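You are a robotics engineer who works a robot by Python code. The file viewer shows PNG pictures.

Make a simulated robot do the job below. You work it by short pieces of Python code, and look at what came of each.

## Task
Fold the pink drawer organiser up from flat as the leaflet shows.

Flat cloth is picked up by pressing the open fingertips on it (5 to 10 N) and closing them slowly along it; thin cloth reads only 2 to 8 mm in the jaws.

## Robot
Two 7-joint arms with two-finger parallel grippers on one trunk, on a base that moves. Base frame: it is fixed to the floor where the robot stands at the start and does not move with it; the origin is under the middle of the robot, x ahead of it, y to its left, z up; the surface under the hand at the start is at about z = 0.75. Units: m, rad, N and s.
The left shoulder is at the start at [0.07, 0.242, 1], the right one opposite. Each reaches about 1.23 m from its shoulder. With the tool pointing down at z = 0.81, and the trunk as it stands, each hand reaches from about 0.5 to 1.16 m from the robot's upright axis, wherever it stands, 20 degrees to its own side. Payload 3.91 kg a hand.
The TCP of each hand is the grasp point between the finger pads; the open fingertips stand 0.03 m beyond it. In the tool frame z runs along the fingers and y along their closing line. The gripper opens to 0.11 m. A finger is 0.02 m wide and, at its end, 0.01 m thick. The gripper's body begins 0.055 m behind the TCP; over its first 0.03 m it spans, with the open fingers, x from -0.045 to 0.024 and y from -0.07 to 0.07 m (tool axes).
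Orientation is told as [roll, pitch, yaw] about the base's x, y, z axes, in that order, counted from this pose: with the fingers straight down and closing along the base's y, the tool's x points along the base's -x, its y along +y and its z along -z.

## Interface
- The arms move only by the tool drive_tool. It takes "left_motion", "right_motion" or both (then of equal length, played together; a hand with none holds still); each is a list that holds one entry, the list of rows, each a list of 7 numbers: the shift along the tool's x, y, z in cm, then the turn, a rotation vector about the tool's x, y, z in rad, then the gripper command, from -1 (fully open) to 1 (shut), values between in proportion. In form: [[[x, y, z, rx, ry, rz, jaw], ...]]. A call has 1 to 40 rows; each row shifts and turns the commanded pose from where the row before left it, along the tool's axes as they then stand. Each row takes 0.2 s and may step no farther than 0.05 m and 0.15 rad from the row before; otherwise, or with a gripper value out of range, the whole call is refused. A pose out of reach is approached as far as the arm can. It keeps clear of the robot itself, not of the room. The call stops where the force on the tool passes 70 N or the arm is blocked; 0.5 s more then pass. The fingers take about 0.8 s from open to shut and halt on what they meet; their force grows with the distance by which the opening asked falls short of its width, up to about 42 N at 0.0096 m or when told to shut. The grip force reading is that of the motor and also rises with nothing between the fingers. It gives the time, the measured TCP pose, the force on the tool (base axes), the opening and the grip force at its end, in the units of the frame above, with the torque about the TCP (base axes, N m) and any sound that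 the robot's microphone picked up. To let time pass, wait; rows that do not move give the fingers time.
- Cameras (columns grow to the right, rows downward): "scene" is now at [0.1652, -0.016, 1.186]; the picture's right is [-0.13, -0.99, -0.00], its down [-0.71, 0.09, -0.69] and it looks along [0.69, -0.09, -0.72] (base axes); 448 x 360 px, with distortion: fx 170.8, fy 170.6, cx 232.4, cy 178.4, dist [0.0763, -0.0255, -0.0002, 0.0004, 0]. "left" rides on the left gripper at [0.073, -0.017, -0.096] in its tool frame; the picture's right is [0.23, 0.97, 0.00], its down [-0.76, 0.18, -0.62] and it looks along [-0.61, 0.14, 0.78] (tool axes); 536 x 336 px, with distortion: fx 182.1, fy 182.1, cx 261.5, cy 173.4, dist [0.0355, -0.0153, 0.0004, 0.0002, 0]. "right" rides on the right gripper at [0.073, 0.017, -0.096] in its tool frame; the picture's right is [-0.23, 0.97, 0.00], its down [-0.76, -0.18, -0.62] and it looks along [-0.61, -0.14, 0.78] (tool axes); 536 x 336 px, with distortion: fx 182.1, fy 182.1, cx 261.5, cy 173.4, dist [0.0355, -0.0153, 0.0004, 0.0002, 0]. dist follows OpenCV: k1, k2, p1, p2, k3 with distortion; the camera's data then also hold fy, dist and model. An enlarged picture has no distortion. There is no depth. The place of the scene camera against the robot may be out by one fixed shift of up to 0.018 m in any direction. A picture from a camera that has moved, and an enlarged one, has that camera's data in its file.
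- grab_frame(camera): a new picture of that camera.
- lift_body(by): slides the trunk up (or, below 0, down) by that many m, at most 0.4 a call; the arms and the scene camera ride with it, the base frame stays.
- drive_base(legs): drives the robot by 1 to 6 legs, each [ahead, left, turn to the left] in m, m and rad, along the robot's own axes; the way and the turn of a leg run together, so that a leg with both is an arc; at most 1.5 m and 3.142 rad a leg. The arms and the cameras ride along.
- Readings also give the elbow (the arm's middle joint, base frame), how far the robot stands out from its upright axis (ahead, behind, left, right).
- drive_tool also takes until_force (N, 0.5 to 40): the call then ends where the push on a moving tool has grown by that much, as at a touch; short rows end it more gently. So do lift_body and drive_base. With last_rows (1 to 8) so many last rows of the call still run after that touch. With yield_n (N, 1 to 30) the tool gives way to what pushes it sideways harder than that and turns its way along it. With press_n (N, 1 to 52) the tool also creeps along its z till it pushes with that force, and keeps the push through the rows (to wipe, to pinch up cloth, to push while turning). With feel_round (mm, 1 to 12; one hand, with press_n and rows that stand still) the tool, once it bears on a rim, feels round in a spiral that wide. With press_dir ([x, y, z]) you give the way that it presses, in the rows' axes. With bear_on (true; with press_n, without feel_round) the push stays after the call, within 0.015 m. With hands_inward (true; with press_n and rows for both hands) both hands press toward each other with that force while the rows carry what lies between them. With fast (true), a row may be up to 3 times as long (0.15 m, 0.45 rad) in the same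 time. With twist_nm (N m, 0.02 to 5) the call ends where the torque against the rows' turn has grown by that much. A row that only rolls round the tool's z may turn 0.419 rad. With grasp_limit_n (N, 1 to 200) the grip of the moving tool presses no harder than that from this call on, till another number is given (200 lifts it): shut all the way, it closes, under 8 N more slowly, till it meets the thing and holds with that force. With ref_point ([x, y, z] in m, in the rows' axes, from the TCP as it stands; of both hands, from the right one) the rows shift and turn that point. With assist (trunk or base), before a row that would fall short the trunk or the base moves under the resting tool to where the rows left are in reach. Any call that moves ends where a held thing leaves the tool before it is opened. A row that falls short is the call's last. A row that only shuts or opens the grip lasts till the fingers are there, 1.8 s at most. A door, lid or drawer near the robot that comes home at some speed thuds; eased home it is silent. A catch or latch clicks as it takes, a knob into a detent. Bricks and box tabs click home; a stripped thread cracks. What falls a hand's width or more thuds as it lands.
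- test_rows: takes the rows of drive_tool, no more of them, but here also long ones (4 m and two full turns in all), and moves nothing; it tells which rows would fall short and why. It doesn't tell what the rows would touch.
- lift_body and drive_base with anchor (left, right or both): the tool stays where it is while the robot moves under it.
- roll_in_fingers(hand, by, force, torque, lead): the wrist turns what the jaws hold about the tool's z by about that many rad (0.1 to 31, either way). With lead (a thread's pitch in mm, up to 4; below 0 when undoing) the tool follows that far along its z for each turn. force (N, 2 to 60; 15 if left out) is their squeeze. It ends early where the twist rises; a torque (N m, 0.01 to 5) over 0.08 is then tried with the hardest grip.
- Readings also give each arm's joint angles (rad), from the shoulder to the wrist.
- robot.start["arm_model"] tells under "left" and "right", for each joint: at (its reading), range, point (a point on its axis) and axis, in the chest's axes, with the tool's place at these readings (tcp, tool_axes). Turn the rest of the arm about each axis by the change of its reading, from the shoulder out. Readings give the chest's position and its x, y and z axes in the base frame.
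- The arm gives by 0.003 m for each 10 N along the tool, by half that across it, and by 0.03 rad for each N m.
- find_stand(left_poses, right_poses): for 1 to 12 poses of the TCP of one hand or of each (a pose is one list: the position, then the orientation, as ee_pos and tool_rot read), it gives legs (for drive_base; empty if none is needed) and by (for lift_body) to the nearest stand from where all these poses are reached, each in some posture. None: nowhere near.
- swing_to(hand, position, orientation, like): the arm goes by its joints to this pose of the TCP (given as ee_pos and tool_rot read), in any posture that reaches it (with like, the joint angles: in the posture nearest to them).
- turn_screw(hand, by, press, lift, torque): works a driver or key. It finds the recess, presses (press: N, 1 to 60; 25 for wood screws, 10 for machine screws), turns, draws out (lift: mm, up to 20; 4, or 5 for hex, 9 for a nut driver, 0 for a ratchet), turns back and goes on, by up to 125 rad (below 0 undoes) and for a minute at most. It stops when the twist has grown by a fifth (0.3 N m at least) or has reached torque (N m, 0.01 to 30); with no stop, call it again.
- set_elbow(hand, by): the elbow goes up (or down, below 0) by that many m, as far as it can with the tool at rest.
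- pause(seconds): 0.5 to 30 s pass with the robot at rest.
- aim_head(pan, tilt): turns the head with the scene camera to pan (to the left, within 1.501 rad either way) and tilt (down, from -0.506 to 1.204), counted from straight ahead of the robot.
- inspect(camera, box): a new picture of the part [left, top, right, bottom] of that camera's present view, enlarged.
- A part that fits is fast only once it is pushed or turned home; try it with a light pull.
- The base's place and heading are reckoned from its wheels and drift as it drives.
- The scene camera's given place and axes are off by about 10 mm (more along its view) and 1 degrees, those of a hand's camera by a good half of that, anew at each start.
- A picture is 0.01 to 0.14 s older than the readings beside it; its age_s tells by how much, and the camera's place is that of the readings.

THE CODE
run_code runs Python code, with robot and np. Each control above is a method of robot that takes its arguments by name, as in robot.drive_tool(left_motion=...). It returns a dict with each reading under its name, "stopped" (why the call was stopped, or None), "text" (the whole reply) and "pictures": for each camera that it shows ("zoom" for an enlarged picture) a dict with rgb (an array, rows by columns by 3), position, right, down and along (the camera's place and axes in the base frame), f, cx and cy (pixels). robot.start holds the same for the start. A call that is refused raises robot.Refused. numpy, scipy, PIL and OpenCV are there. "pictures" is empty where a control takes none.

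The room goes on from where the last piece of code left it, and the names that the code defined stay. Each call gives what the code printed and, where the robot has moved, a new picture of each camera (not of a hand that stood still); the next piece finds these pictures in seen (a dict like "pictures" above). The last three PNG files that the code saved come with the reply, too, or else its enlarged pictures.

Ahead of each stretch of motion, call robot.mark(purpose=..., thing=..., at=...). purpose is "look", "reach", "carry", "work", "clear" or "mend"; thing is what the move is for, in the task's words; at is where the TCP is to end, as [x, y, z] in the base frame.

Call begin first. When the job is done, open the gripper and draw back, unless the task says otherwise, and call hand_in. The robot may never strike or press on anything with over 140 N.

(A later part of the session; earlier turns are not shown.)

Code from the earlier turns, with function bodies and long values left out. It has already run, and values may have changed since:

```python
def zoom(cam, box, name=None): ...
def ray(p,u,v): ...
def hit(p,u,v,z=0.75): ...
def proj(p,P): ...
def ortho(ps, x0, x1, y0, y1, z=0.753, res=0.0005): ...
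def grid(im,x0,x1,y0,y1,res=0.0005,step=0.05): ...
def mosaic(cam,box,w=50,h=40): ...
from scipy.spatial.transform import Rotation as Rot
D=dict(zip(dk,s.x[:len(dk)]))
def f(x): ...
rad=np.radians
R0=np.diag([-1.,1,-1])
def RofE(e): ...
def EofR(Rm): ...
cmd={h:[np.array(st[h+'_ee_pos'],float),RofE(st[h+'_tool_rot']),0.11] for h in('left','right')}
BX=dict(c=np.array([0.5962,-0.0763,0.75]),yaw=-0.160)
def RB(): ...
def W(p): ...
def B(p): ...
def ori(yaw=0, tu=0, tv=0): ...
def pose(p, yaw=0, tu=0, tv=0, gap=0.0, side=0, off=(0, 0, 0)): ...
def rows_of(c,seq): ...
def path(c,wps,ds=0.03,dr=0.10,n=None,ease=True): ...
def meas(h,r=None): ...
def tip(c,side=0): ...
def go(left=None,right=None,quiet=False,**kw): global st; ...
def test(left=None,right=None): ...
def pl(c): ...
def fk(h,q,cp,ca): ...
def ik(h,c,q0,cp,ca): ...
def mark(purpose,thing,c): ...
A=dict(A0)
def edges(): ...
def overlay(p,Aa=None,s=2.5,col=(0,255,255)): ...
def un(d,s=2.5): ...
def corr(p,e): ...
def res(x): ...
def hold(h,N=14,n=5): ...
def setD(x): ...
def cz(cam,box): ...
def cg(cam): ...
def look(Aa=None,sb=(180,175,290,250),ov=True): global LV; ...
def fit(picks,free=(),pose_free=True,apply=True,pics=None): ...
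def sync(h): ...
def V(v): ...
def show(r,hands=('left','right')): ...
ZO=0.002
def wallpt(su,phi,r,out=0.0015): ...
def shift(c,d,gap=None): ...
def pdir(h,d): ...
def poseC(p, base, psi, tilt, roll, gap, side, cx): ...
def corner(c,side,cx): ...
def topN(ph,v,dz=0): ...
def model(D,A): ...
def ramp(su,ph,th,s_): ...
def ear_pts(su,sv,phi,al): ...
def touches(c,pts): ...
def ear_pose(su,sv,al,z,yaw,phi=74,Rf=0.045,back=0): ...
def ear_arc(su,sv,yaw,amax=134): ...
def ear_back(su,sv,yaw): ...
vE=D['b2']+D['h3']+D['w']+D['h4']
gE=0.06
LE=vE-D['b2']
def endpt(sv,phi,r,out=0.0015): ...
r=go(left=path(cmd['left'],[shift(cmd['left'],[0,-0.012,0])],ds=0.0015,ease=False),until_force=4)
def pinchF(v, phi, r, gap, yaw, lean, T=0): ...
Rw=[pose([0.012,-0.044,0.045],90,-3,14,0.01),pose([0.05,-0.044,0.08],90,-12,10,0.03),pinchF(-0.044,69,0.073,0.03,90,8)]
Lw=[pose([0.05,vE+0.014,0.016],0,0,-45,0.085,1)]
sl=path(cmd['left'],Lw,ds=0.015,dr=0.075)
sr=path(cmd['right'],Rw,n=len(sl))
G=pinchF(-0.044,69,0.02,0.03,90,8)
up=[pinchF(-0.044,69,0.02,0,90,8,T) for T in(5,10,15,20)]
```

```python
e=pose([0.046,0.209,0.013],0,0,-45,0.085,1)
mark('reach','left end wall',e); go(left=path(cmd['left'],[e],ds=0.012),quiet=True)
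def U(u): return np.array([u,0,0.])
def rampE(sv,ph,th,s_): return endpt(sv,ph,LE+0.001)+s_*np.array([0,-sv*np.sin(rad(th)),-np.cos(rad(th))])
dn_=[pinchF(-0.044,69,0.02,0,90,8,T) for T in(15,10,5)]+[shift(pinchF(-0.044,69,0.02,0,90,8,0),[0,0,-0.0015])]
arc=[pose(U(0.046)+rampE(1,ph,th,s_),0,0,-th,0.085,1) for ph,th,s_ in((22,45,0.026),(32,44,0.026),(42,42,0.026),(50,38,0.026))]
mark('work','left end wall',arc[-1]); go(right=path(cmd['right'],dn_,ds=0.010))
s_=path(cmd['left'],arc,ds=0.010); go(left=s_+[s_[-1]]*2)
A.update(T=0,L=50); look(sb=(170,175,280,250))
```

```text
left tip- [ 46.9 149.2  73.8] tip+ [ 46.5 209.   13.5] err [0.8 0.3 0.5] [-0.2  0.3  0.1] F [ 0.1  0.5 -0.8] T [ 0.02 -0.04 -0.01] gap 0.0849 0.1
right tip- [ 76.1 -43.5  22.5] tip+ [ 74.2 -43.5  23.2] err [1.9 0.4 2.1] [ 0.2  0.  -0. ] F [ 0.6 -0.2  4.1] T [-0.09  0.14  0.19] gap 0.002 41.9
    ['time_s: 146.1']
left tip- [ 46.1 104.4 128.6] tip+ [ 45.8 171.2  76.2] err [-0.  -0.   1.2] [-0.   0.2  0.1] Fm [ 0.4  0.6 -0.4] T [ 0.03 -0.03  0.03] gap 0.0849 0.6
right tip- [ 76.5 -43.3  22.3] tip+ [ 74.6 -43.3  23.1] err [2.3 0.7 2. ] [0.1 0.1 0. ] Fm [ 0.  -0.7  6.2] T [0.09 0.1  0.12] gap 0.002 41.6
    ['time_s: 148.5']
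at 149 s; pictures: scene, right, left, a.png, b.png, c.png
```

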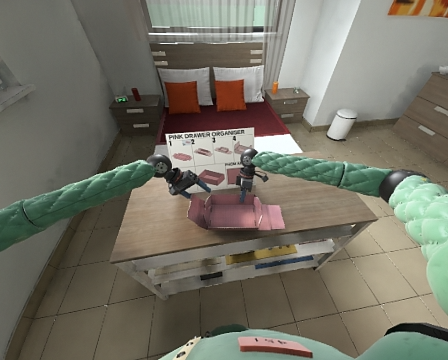

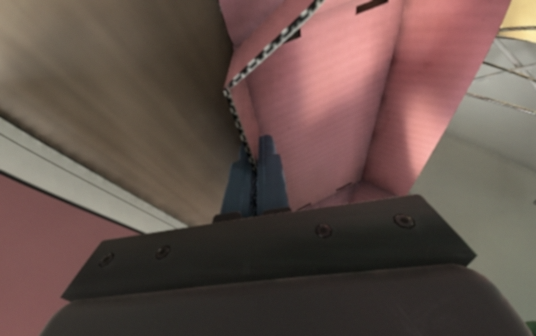

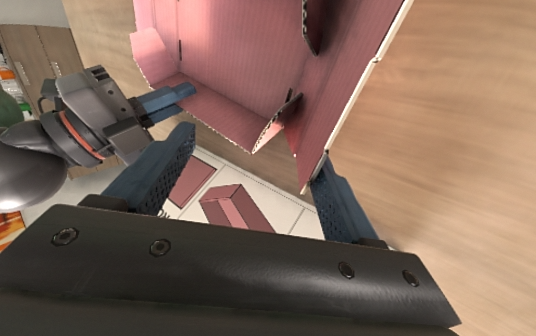

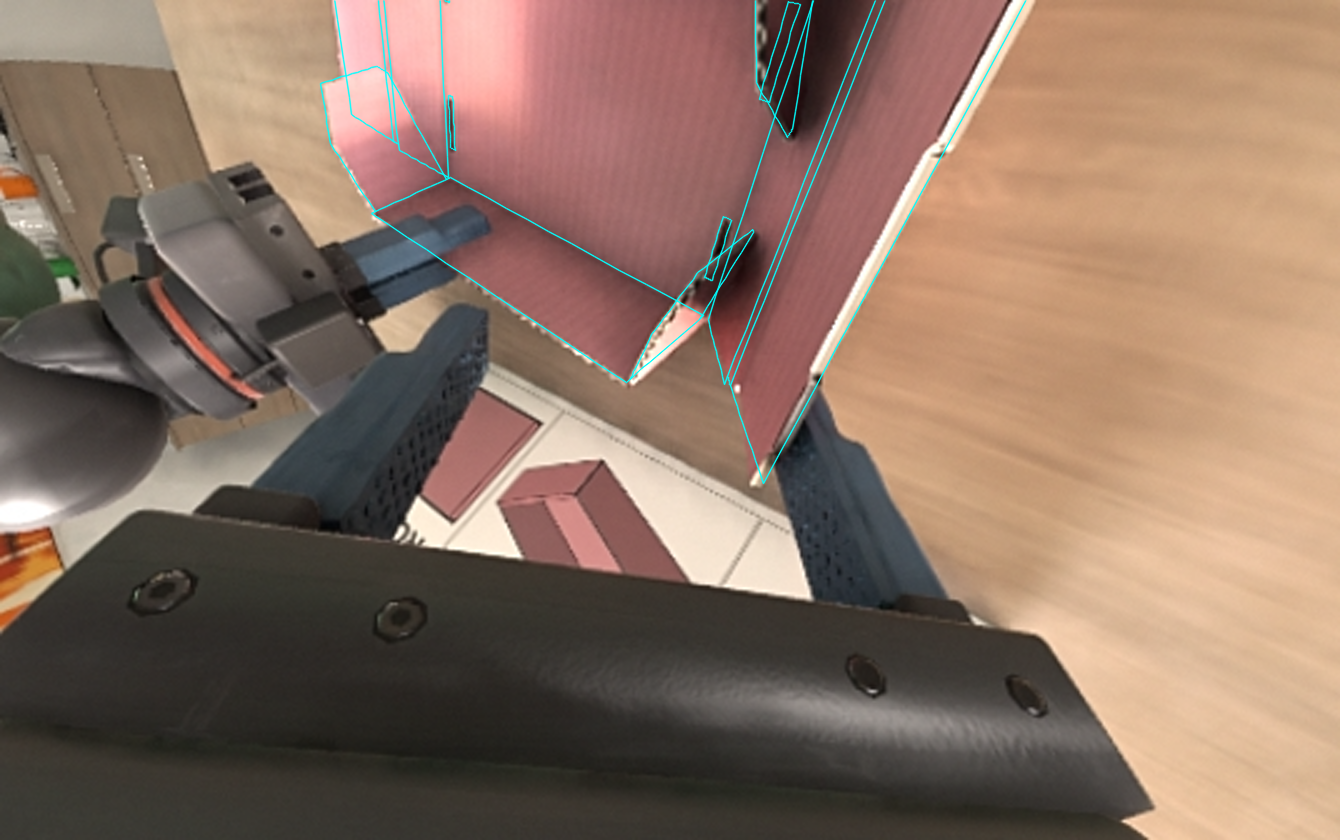

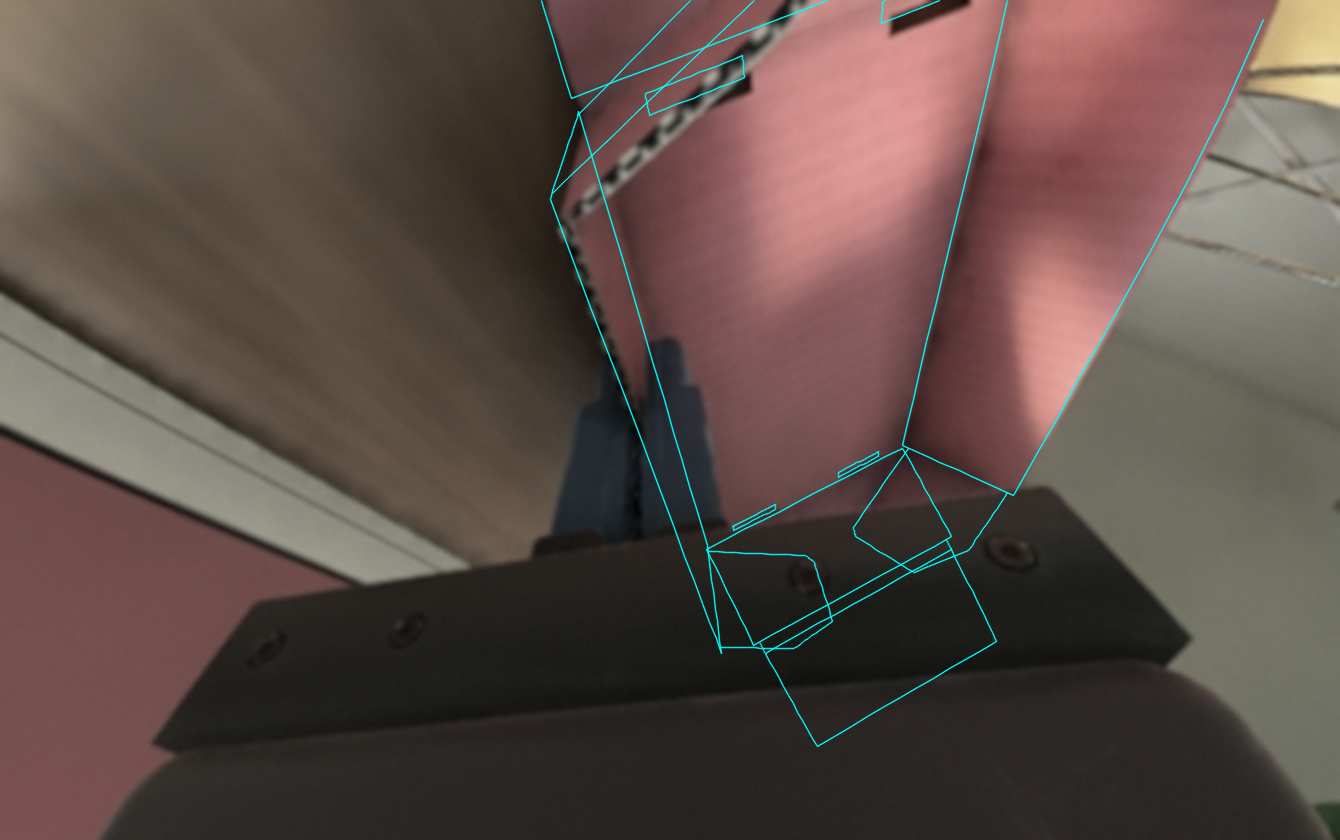

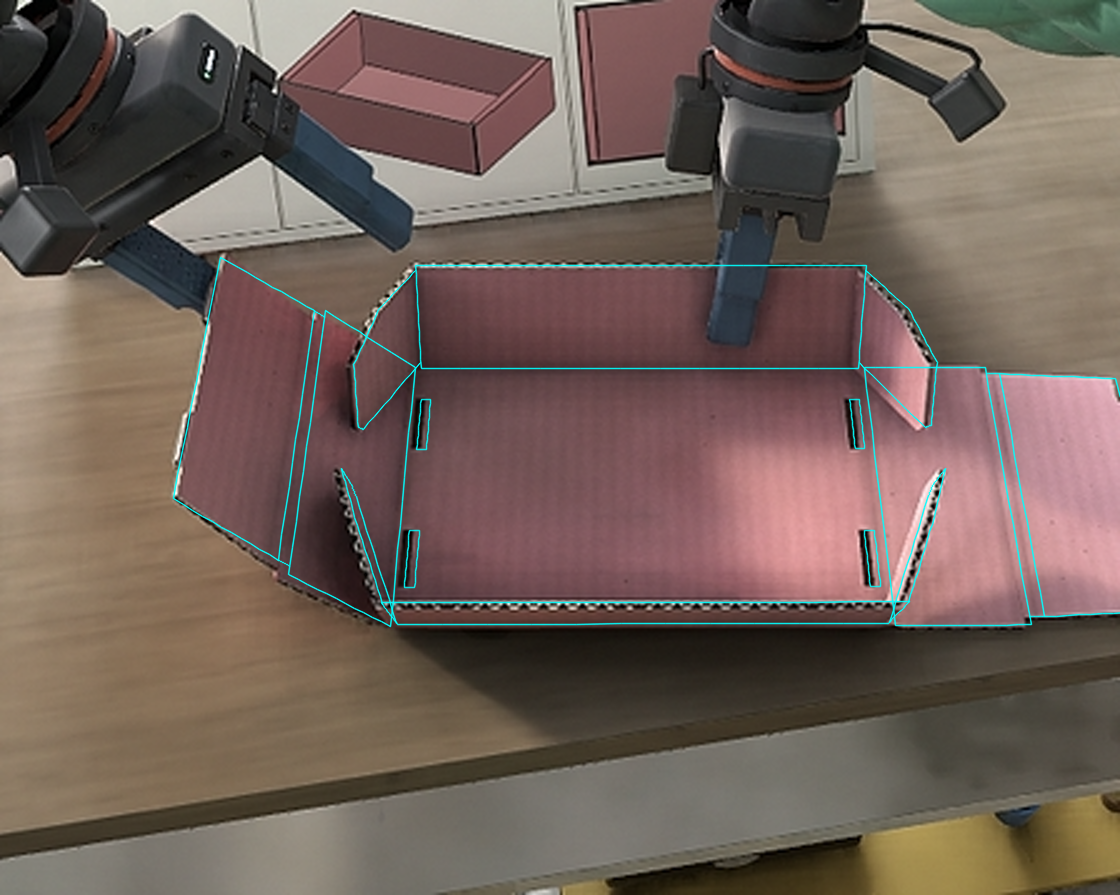

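```python
BX['c']=W([0,0.001,0])
arc=[pose(U(0.046)+endpt(1,ph,r_),0,0,-th,0.085,1) for ph,th,r_ in((62,36,0.095),(74,34,0.094),(85,32,0.094),(95,30,0.093))]
mark('work','left end wall',arc[-1])
s_=path(cmd['left'],arc,ds=0.005); go(left=s_+[s_[-1]]*2,until_force=6)
A.update(L=88,L1=8,L2=8,NL=88,FL=88); look(sb=(170,175,280,250))
```

```text
left tip- [ 47.5  27.1 139.9] tip+ [ 47.2 100.6  97.4] err [ 1.5 -0.8  1.1] [0.  0.4 0. ] Fm [0.1 1.5 0.6] T [0.06 0.02 0.  ] gap 0.0849 0.3
right tip- [ 75.3 -43.   22.6] tip+ [ 73.4 -43.   23.4] err [1.  1.9 2.3] [ 0.   0.  -0.3] Fm [ 0.6 -1.8  6.3] T [-0.07  0.07  0.  ] gap 0.002 41.9
    ['time_s: 152.7']
at 153 s; pictures: scene, left, a.png, b.png, c.png
```

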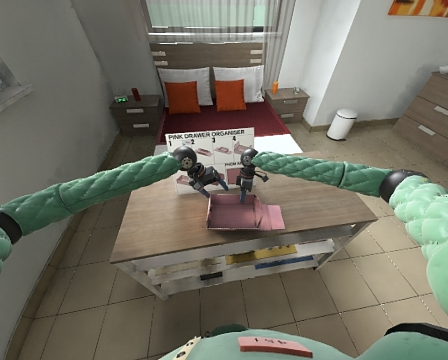

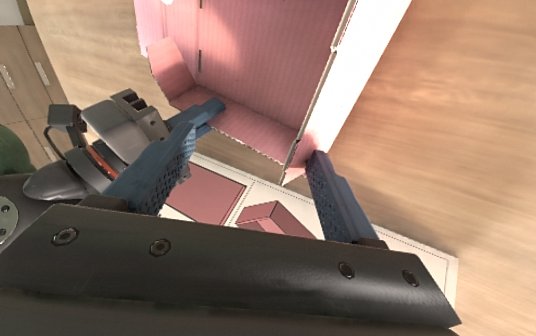

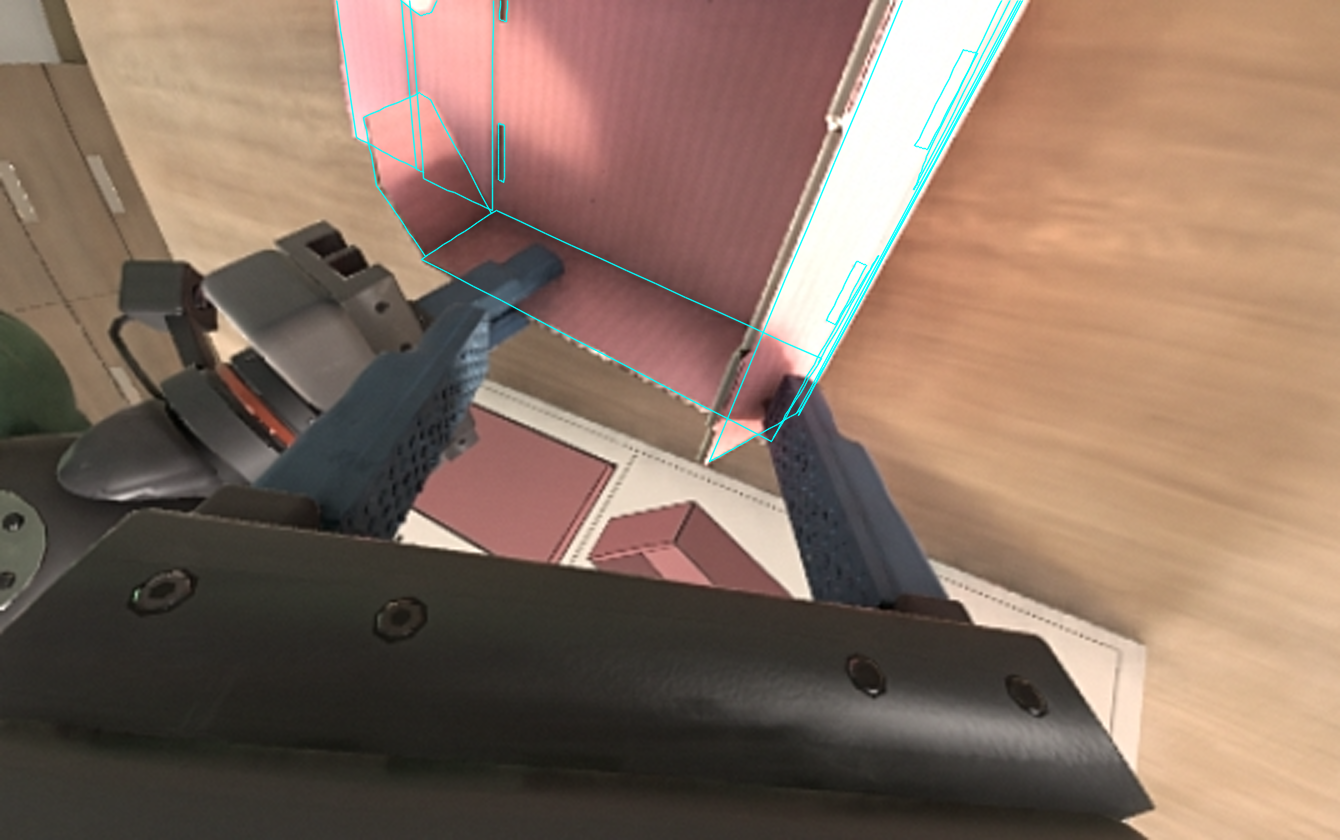

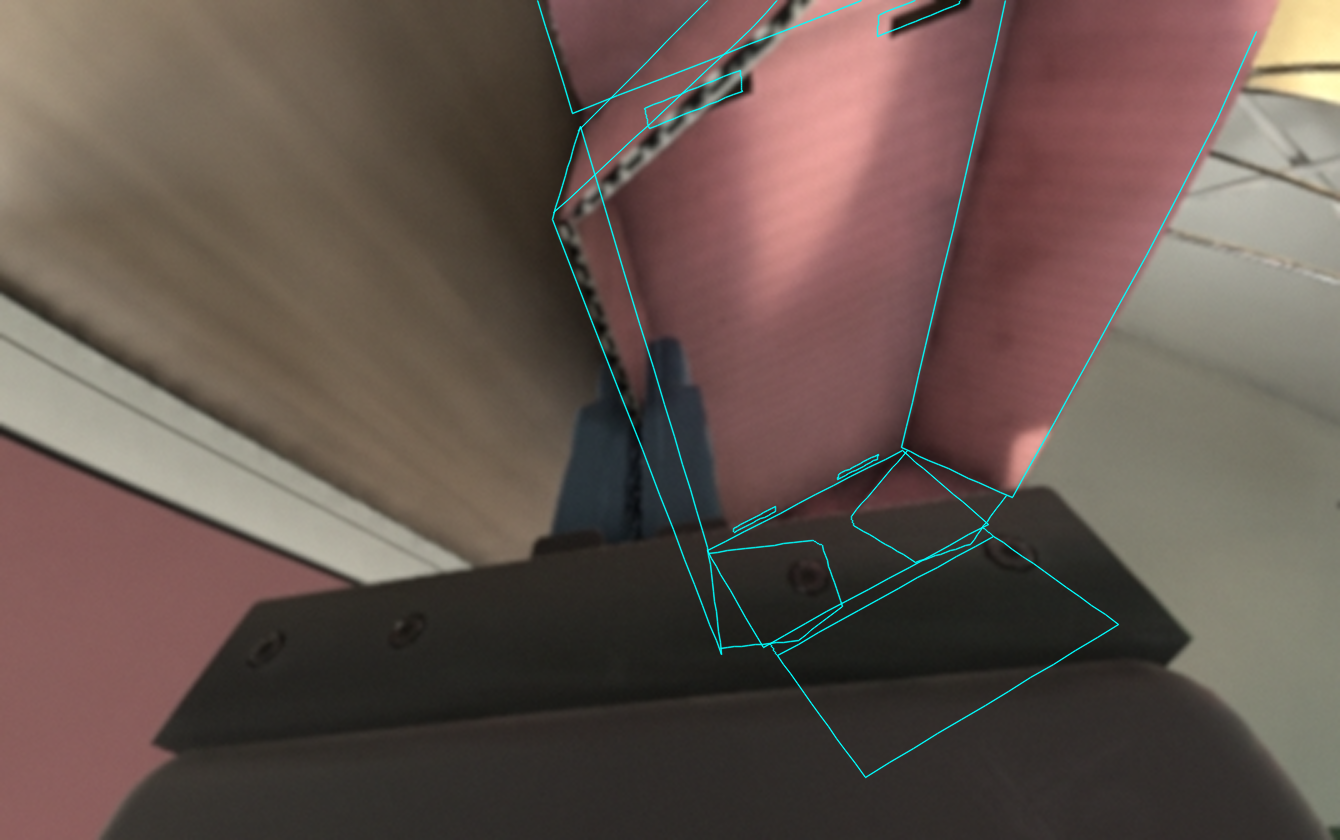

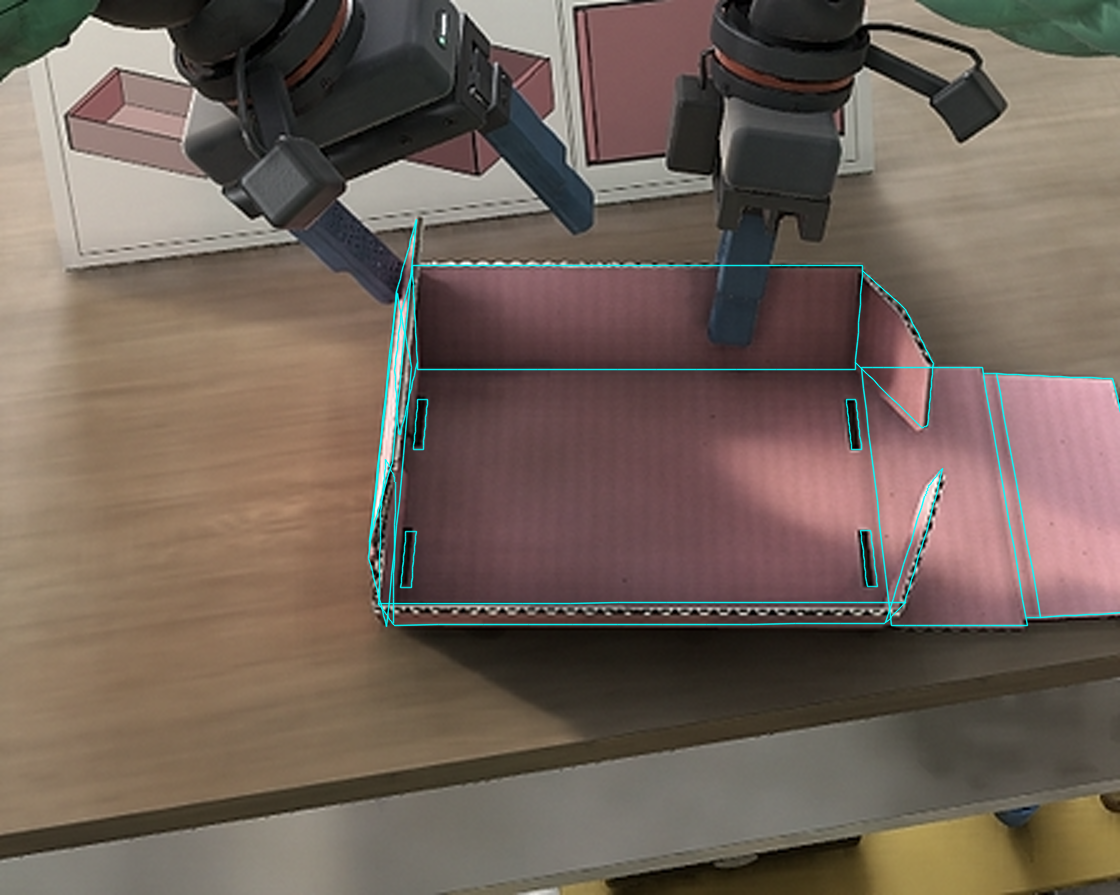

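```python
Lb=[pose(U(0.046)+endpt(1,ph,r_),0,0,-th,0.085,1) for ph,th,r_ in((78,28,0.095),(62,25,0.099),(49,22,0.108))]
mark('clear','left end wall',Lb[-1]); go(left=path(cmd['left'],Lb,ds=0.014)); sync('left')
Lw=[pose([0.05,0.195,0.122],-8,0,-16,0.075,1),pose([0.08,0.115,0.13],-52,-10,-10,0.04),pinchF(0.04,69,0.076,0.03,-90,-8)]
o=shift(cmd['right'],[0,0,0],0.03)
Rw=[pinchF(-0.045,69,0.08,0.03,90,8),pose([0.075,-0.16,0.095],50,-10,18,0.01),pose([0.04,-0.245,0.055],10,-2,28,0.0),pose([0.036,-0.252,0.014],0,0,30,0.0)]
sr=[o,o]+path(o,Rw,ds=0.022,dr=0.1); sl=path(cmd['left'],Lw,n=len(sr))
G=pinchF(0.04,69,0.02,0.03,-90,-8)
if 'every row' in test(sl+[G,pinchF(0.04,69,0.02,0,-90,-8,27)],sr)['text']:
    mark('reach','far long wall',G); go(sl,sr); sync('left'); sync('right')
A.update(L=45,L1=4,L2=4,NL=69,FL=69); look()
```

```text
left tip- [ 45.8 101.8 116.2] tip+ [ 45.5 180.3  84.3] err [-0.1  0.4  0.3] [-0.1  0.4  0. ] F [ 0.8  0.7 -0.8] T [ 0.02 -0.03 -0.02] gap 0.0848 0.0
right tip- [ 75.3 -42.6  22.6] tip+ [ 73.4 -42.6  23.3] err [1.1 2.3 2.3] [-0.1  0.  -0.4] F [ 0.8 -2.3  6.4] T [-0.41  0.09  0.08] gap 0.002 41.9
    ['time_s: 154.6']
every row is in reach
left tip- [81.7 38.7 81.6] tip+ [109.7  38.9  70.9] err [ 2.2 -1.3  1.8] [ 0.3 -0.2  0.2] F [ 1.1 -0.2  0.7] T [ 0.01 -0.03  0.02] gap 0.03 0.1
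right tip- [  37.7 -250.9   14.8] tip+ [  37.7 -250.9   14.8] err [1.8 1.1 0.8] [ 0.   0.2 -0. ] F [0.  0.7 0.2] T [ 0.04 -0.    0.01] gap 0.0 32.8
    ['time_s: 160.5']
at 161 s; pictures: scene, right, left, a.png, b.png, c.png
```

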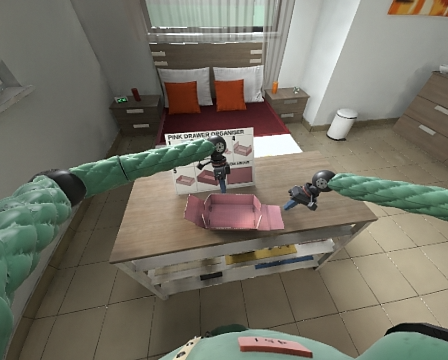

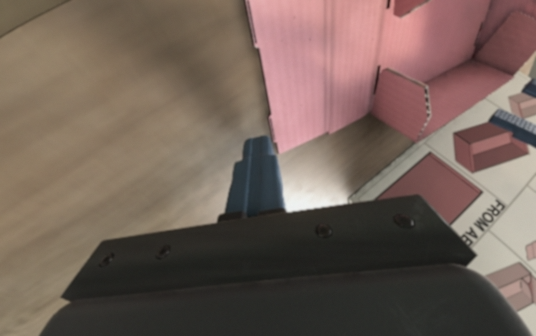

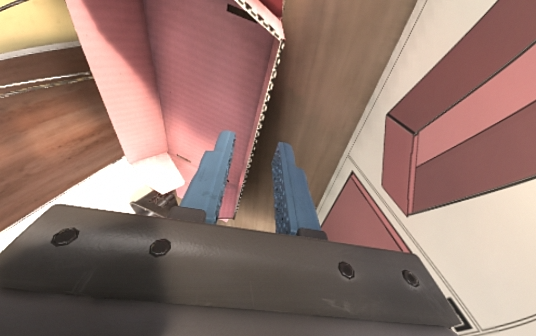

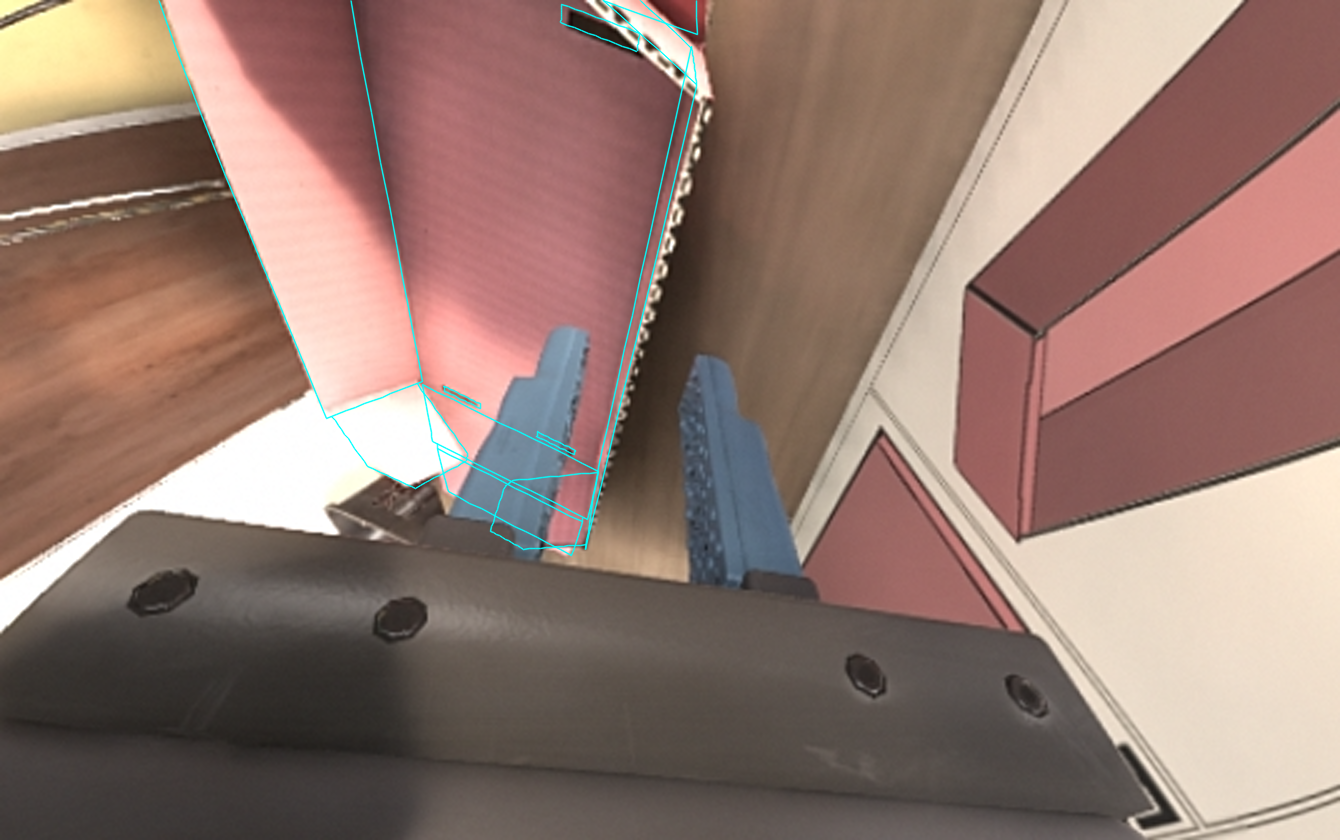

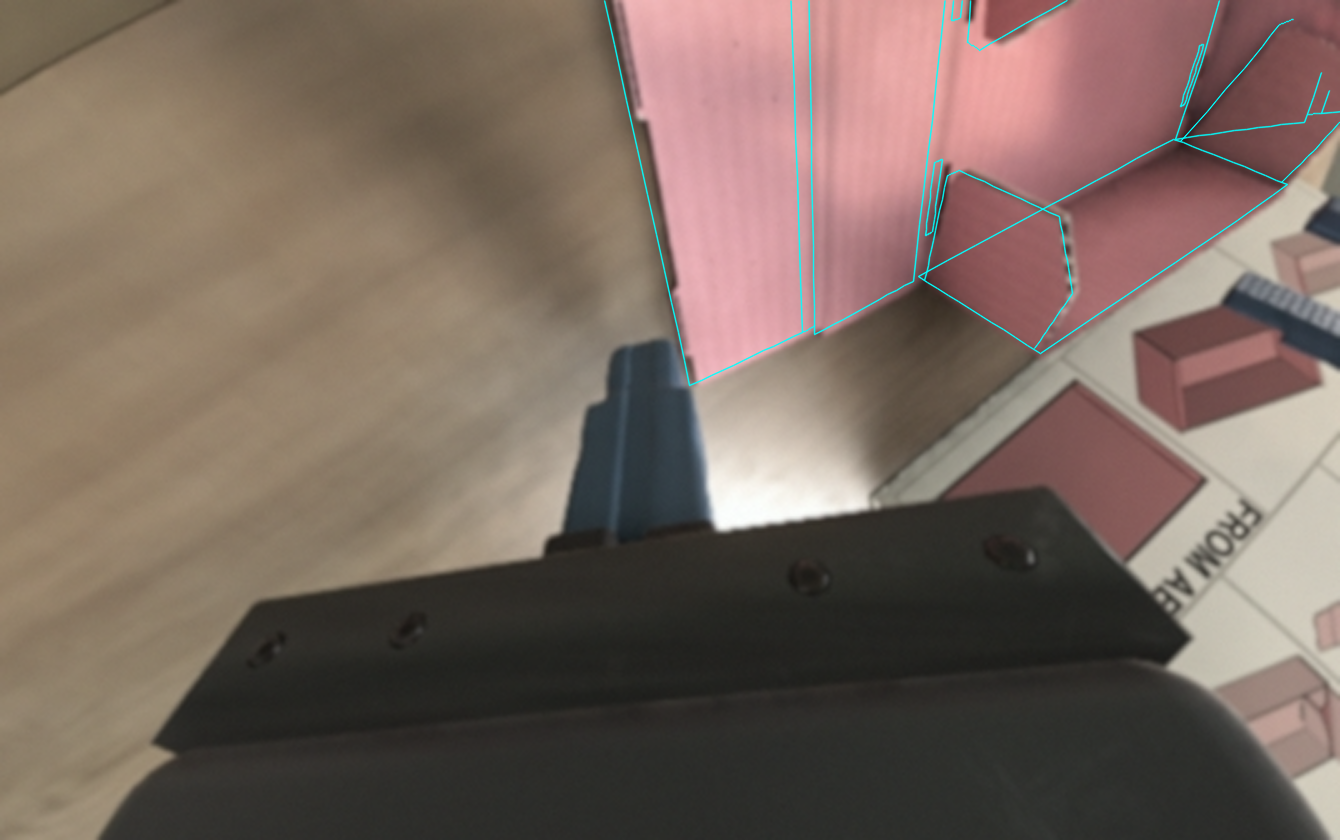

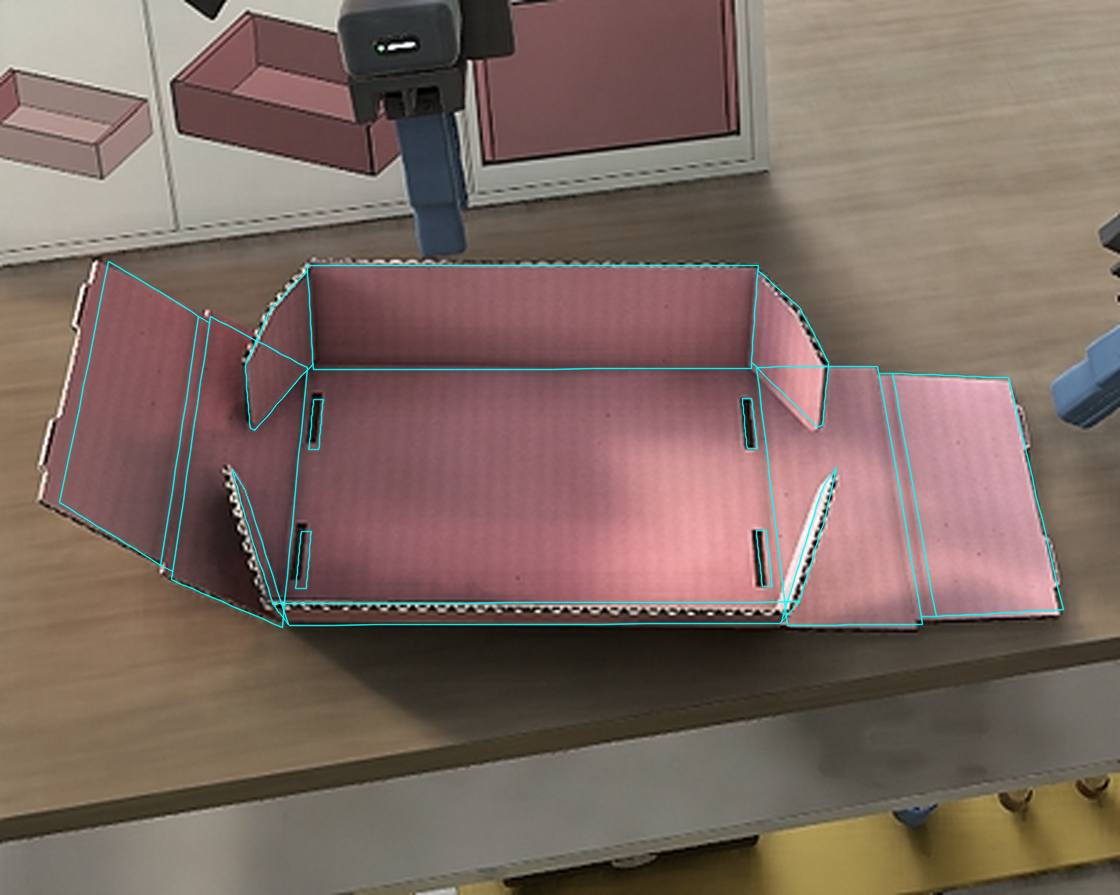

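```python
fit(dict(scene=dict(NLo3=(297,524),NLo1=(301,580),FLo0=(314,393),NRo0=(766,587),FRo1=(741,399),NRi=(1057,615),FRi=(1009,381),NLi=(39,497),FLi=(97,259),NRw=(792,610),NLw=(271,604)),
 right=dict(FRi=(700,383),FRt=(823,334))),free=['N','L'])
G=pinchF(0.04,69,0.02,0.03,-90,-8)
mark('reach','far long wall',G); go(left=path(cmd['left'],[G],ds=0.014)); sync('left')
G[2]=0.0; go(left=[G,G,G])
up=[pinchF(0.04,69,0.02,0,-90,-8,T) for T in(7,14,21,27)]
mark('work','pink drawer organiser',up[-1]); go(left=path(cmd['left'],up,ds=0.013))
A['T']=27; look(sb=(190,175,300,250))
```

```text
shift mm [2.7 1.5] dyaw -0.9 {'N': 67.7, 'L': 40.9} res [-0.1 -0.3 -0.1 -0.2 -0.6 -0.2 -0.  -0.8 -0.5 -0.6 -0.  -0.9 -0.6 -0.4  1.   0.7  0.   0.6 -0.2 -0.1 -1.6  0.  -3.7 -0.6 -2.9 -0.5]
left tip- [59.4 40.3 24.2] tip+ [87.4 40.4 13.5] err [ 0.1  0.4 -3.3] [-0.  -0.   0.1] F [0.4 0.2 0.6] T [0.04 0.03 0.01] gap 0.03 0.1
right tip- [  39.2 -252.2   14.8] tip+ [  39.2 -252.2   14.8] err [ 0.  -0.1  0. ] [0. 0. 0.] F [-0.4  0.  -0.4] T [ 0.   -0.01 -0.03] gap 0.0 32.3
    ['time_s: 162.1']
left tip- [73.  42.2 23.8] tip+ [74.7 42.2 23.1] err [0.6 2.3 1.2] [-0.   0.2  0.2] Fm [-0.3 -0.2  0.2] T [0.05 0.03 0.03] gap 0.0018 41.7
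right tip- [  39.2 -252.2   14.7] tip+ [  39.2 -252.2   14.7] err [ 0.  -0.1 -0.1] [0. 0. 0.] Fm [0.1 0.  0.4] T [ 0.03 -0.02  0.01] gap 0.0 32.3
    ['time_s: 162.9']
left tip- [48.5 42.3 83.7] tip+ [50.3 42.3 83.8] err [0.7 2.3 0.5] [-0.   0.4  0.1] F [-0.5 -0.9  0.9] T [-0.08  0.01  0.01] gap 0.0018 41.8
right tip- [  39.2 -252.1   14.8] tip+ [  39.2 -252.1   14.8] err [0. 0. 0.] [0. 0. 0.] F [0.3 0.2 1. ] T [ 0.    0.   -0.02] gap 0.0 32.9
    ['time_s: 165.3']
at 165 s; pictures: scene, left, a.png, b.png, c.png
```

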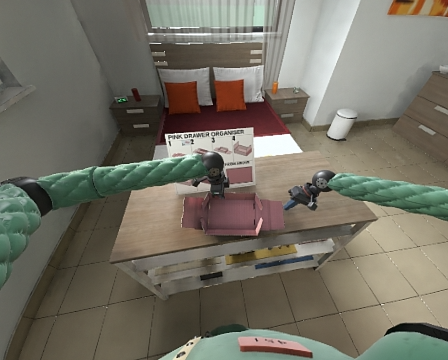

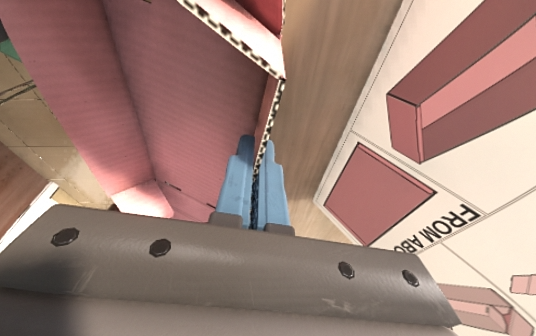

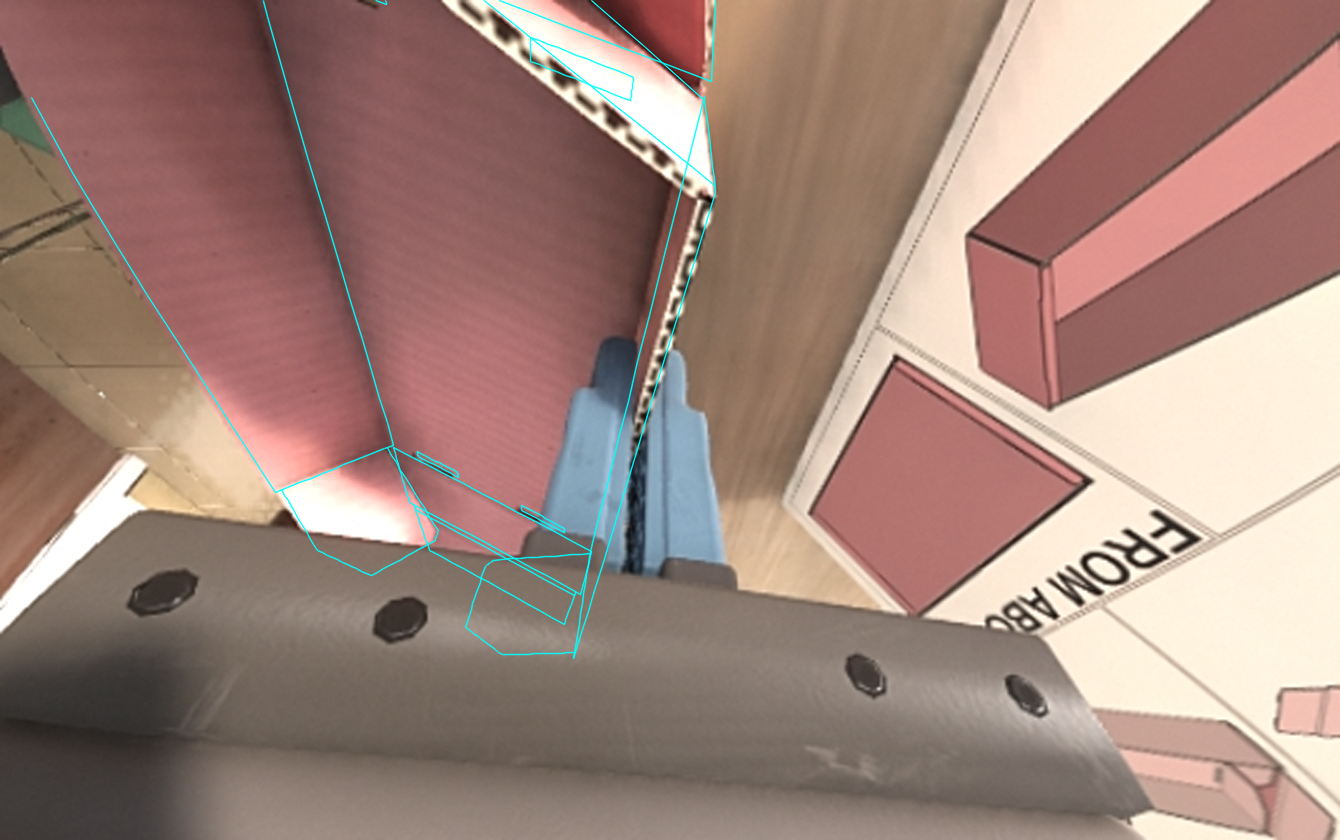

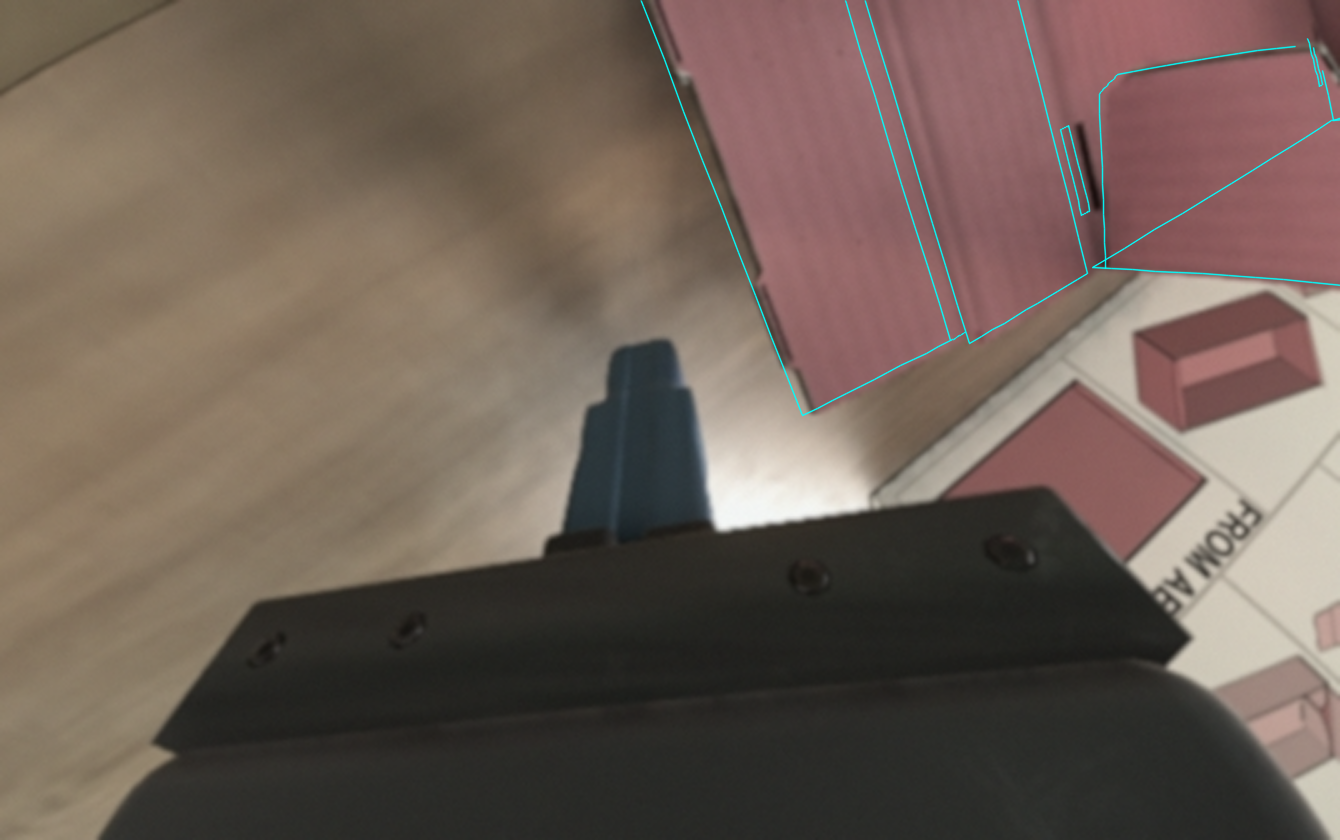

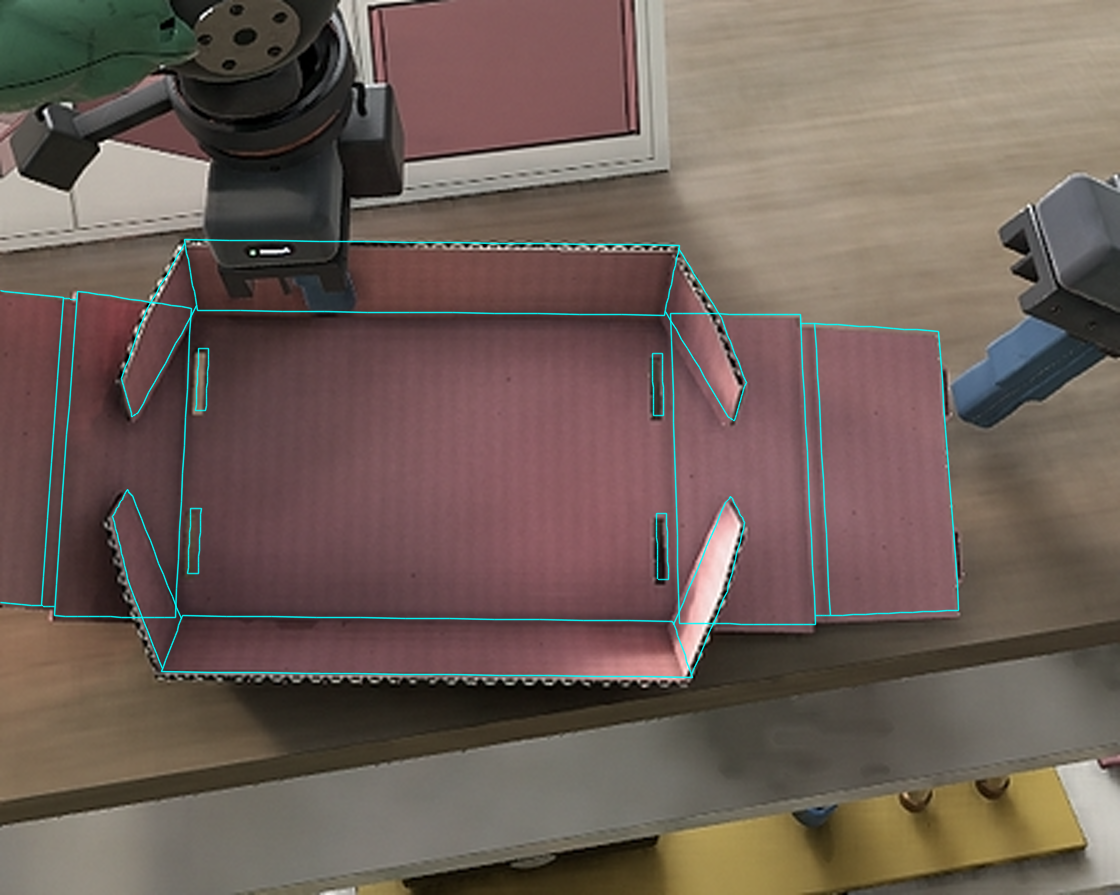

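```python
def poseB(E,sv,th,s_,gap=0.0): return pose(E,0,0,-sv*th,gap,-sv,off=(0,-sv*0.014,-s_))
def pushE(sv,u,H,ang,r_,th,gap,clear=0.0015):
    # inner finger against the outer face of a panel that leaves point H at angle ang (from outward)
    d=np.array([0,sv*np.cos(rad(ang)),np.sin(rad(ang))]); m=np.array([0,sv*np.sin(rad(ang)),-np.cos(rad(ang))])
    c=pose(U(u)+H+d*r_,0,0,-sv*th,gap,-sv,off=(0,-sv*0.01,0))
    pts=[B(c[0]+c[1]@[0,-sv*(gap/2+y),0.03-s_]) for y,s_ in((0,0),(0.01,0),(0.014,0.02))]
    k=min((p-H)@m for p in pts if (p-H)@d<r_+0.016)
    return shift(c,m*(clear-k))
LT=LE+0.003; uR=0.036
Ts=[27,25.5,23,20,17,14,11,8,5,2.5,1,0]
def edgeR(T): 
    ph=np.arcsin(max(0,(0.048-0.092*np.tan(rad(T)))*np.cos(rad(T))/LT)); return np.array([uR,-(D['b2']+LT*np.cos(ph)),0.05])
e=poseB(edgeR(27),-1,32,0.034)
mark('reach','right end wall',e); go(right=path(cmd['right'],[e],ds=0.012),quiet=True)
sl=[shift(pinchF(0.04,69,0.02,0,-90,-8,T),[0,0,-0.0015*(1-T/27)]) for T in Ts[1:]]; sr=[poseB(edgeR(T),-1,32,0.034) for T in Ts[1:]]
H0=lambda sv: endpt(sv,0,0,0)
arc=[poseB(U(uR)+endpt(-1,ph,LT),-1,th,s_) for ph,th,s_ in((34,31,0.032),(46,29,0.029),(57,26,0.026))]
arc2=[pushE(-1,uR,H0(-1),ph,r_,th,0.0) for ph,r_,th in((72,0.100,22),(83,0.103,18),(95,0.105,14))]
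mark('work','right end wall',arc2[-1]); go(sl,sr)
A.update(T=0,R=23); look(sb=(190,175,300,250))
```

```text
left tip- [70.4 43.4 23.7] tip+ [72.1 43.4 23.1] err [-2.   3.3  2.7] [ 0.   0.  -0.3] F [-1.4  3.5  4.6] T [ 0.34  0.13 -0.35] gap 0.0018 42.6
right tip- [  34.5 -217.    14.8] tip+ [  34.5 -217.    14.8] err [-1.4 -1.3  1. ] [-0.   0.1  0.1] F [ 0.4 -1.4 -1.3] T [-0.03  0.03 -0.03] gap 0.0 32.4
    ['time_s: 169.1']
at 169 s; pictures: scene, right, left, a.png, b.png, c.png
```

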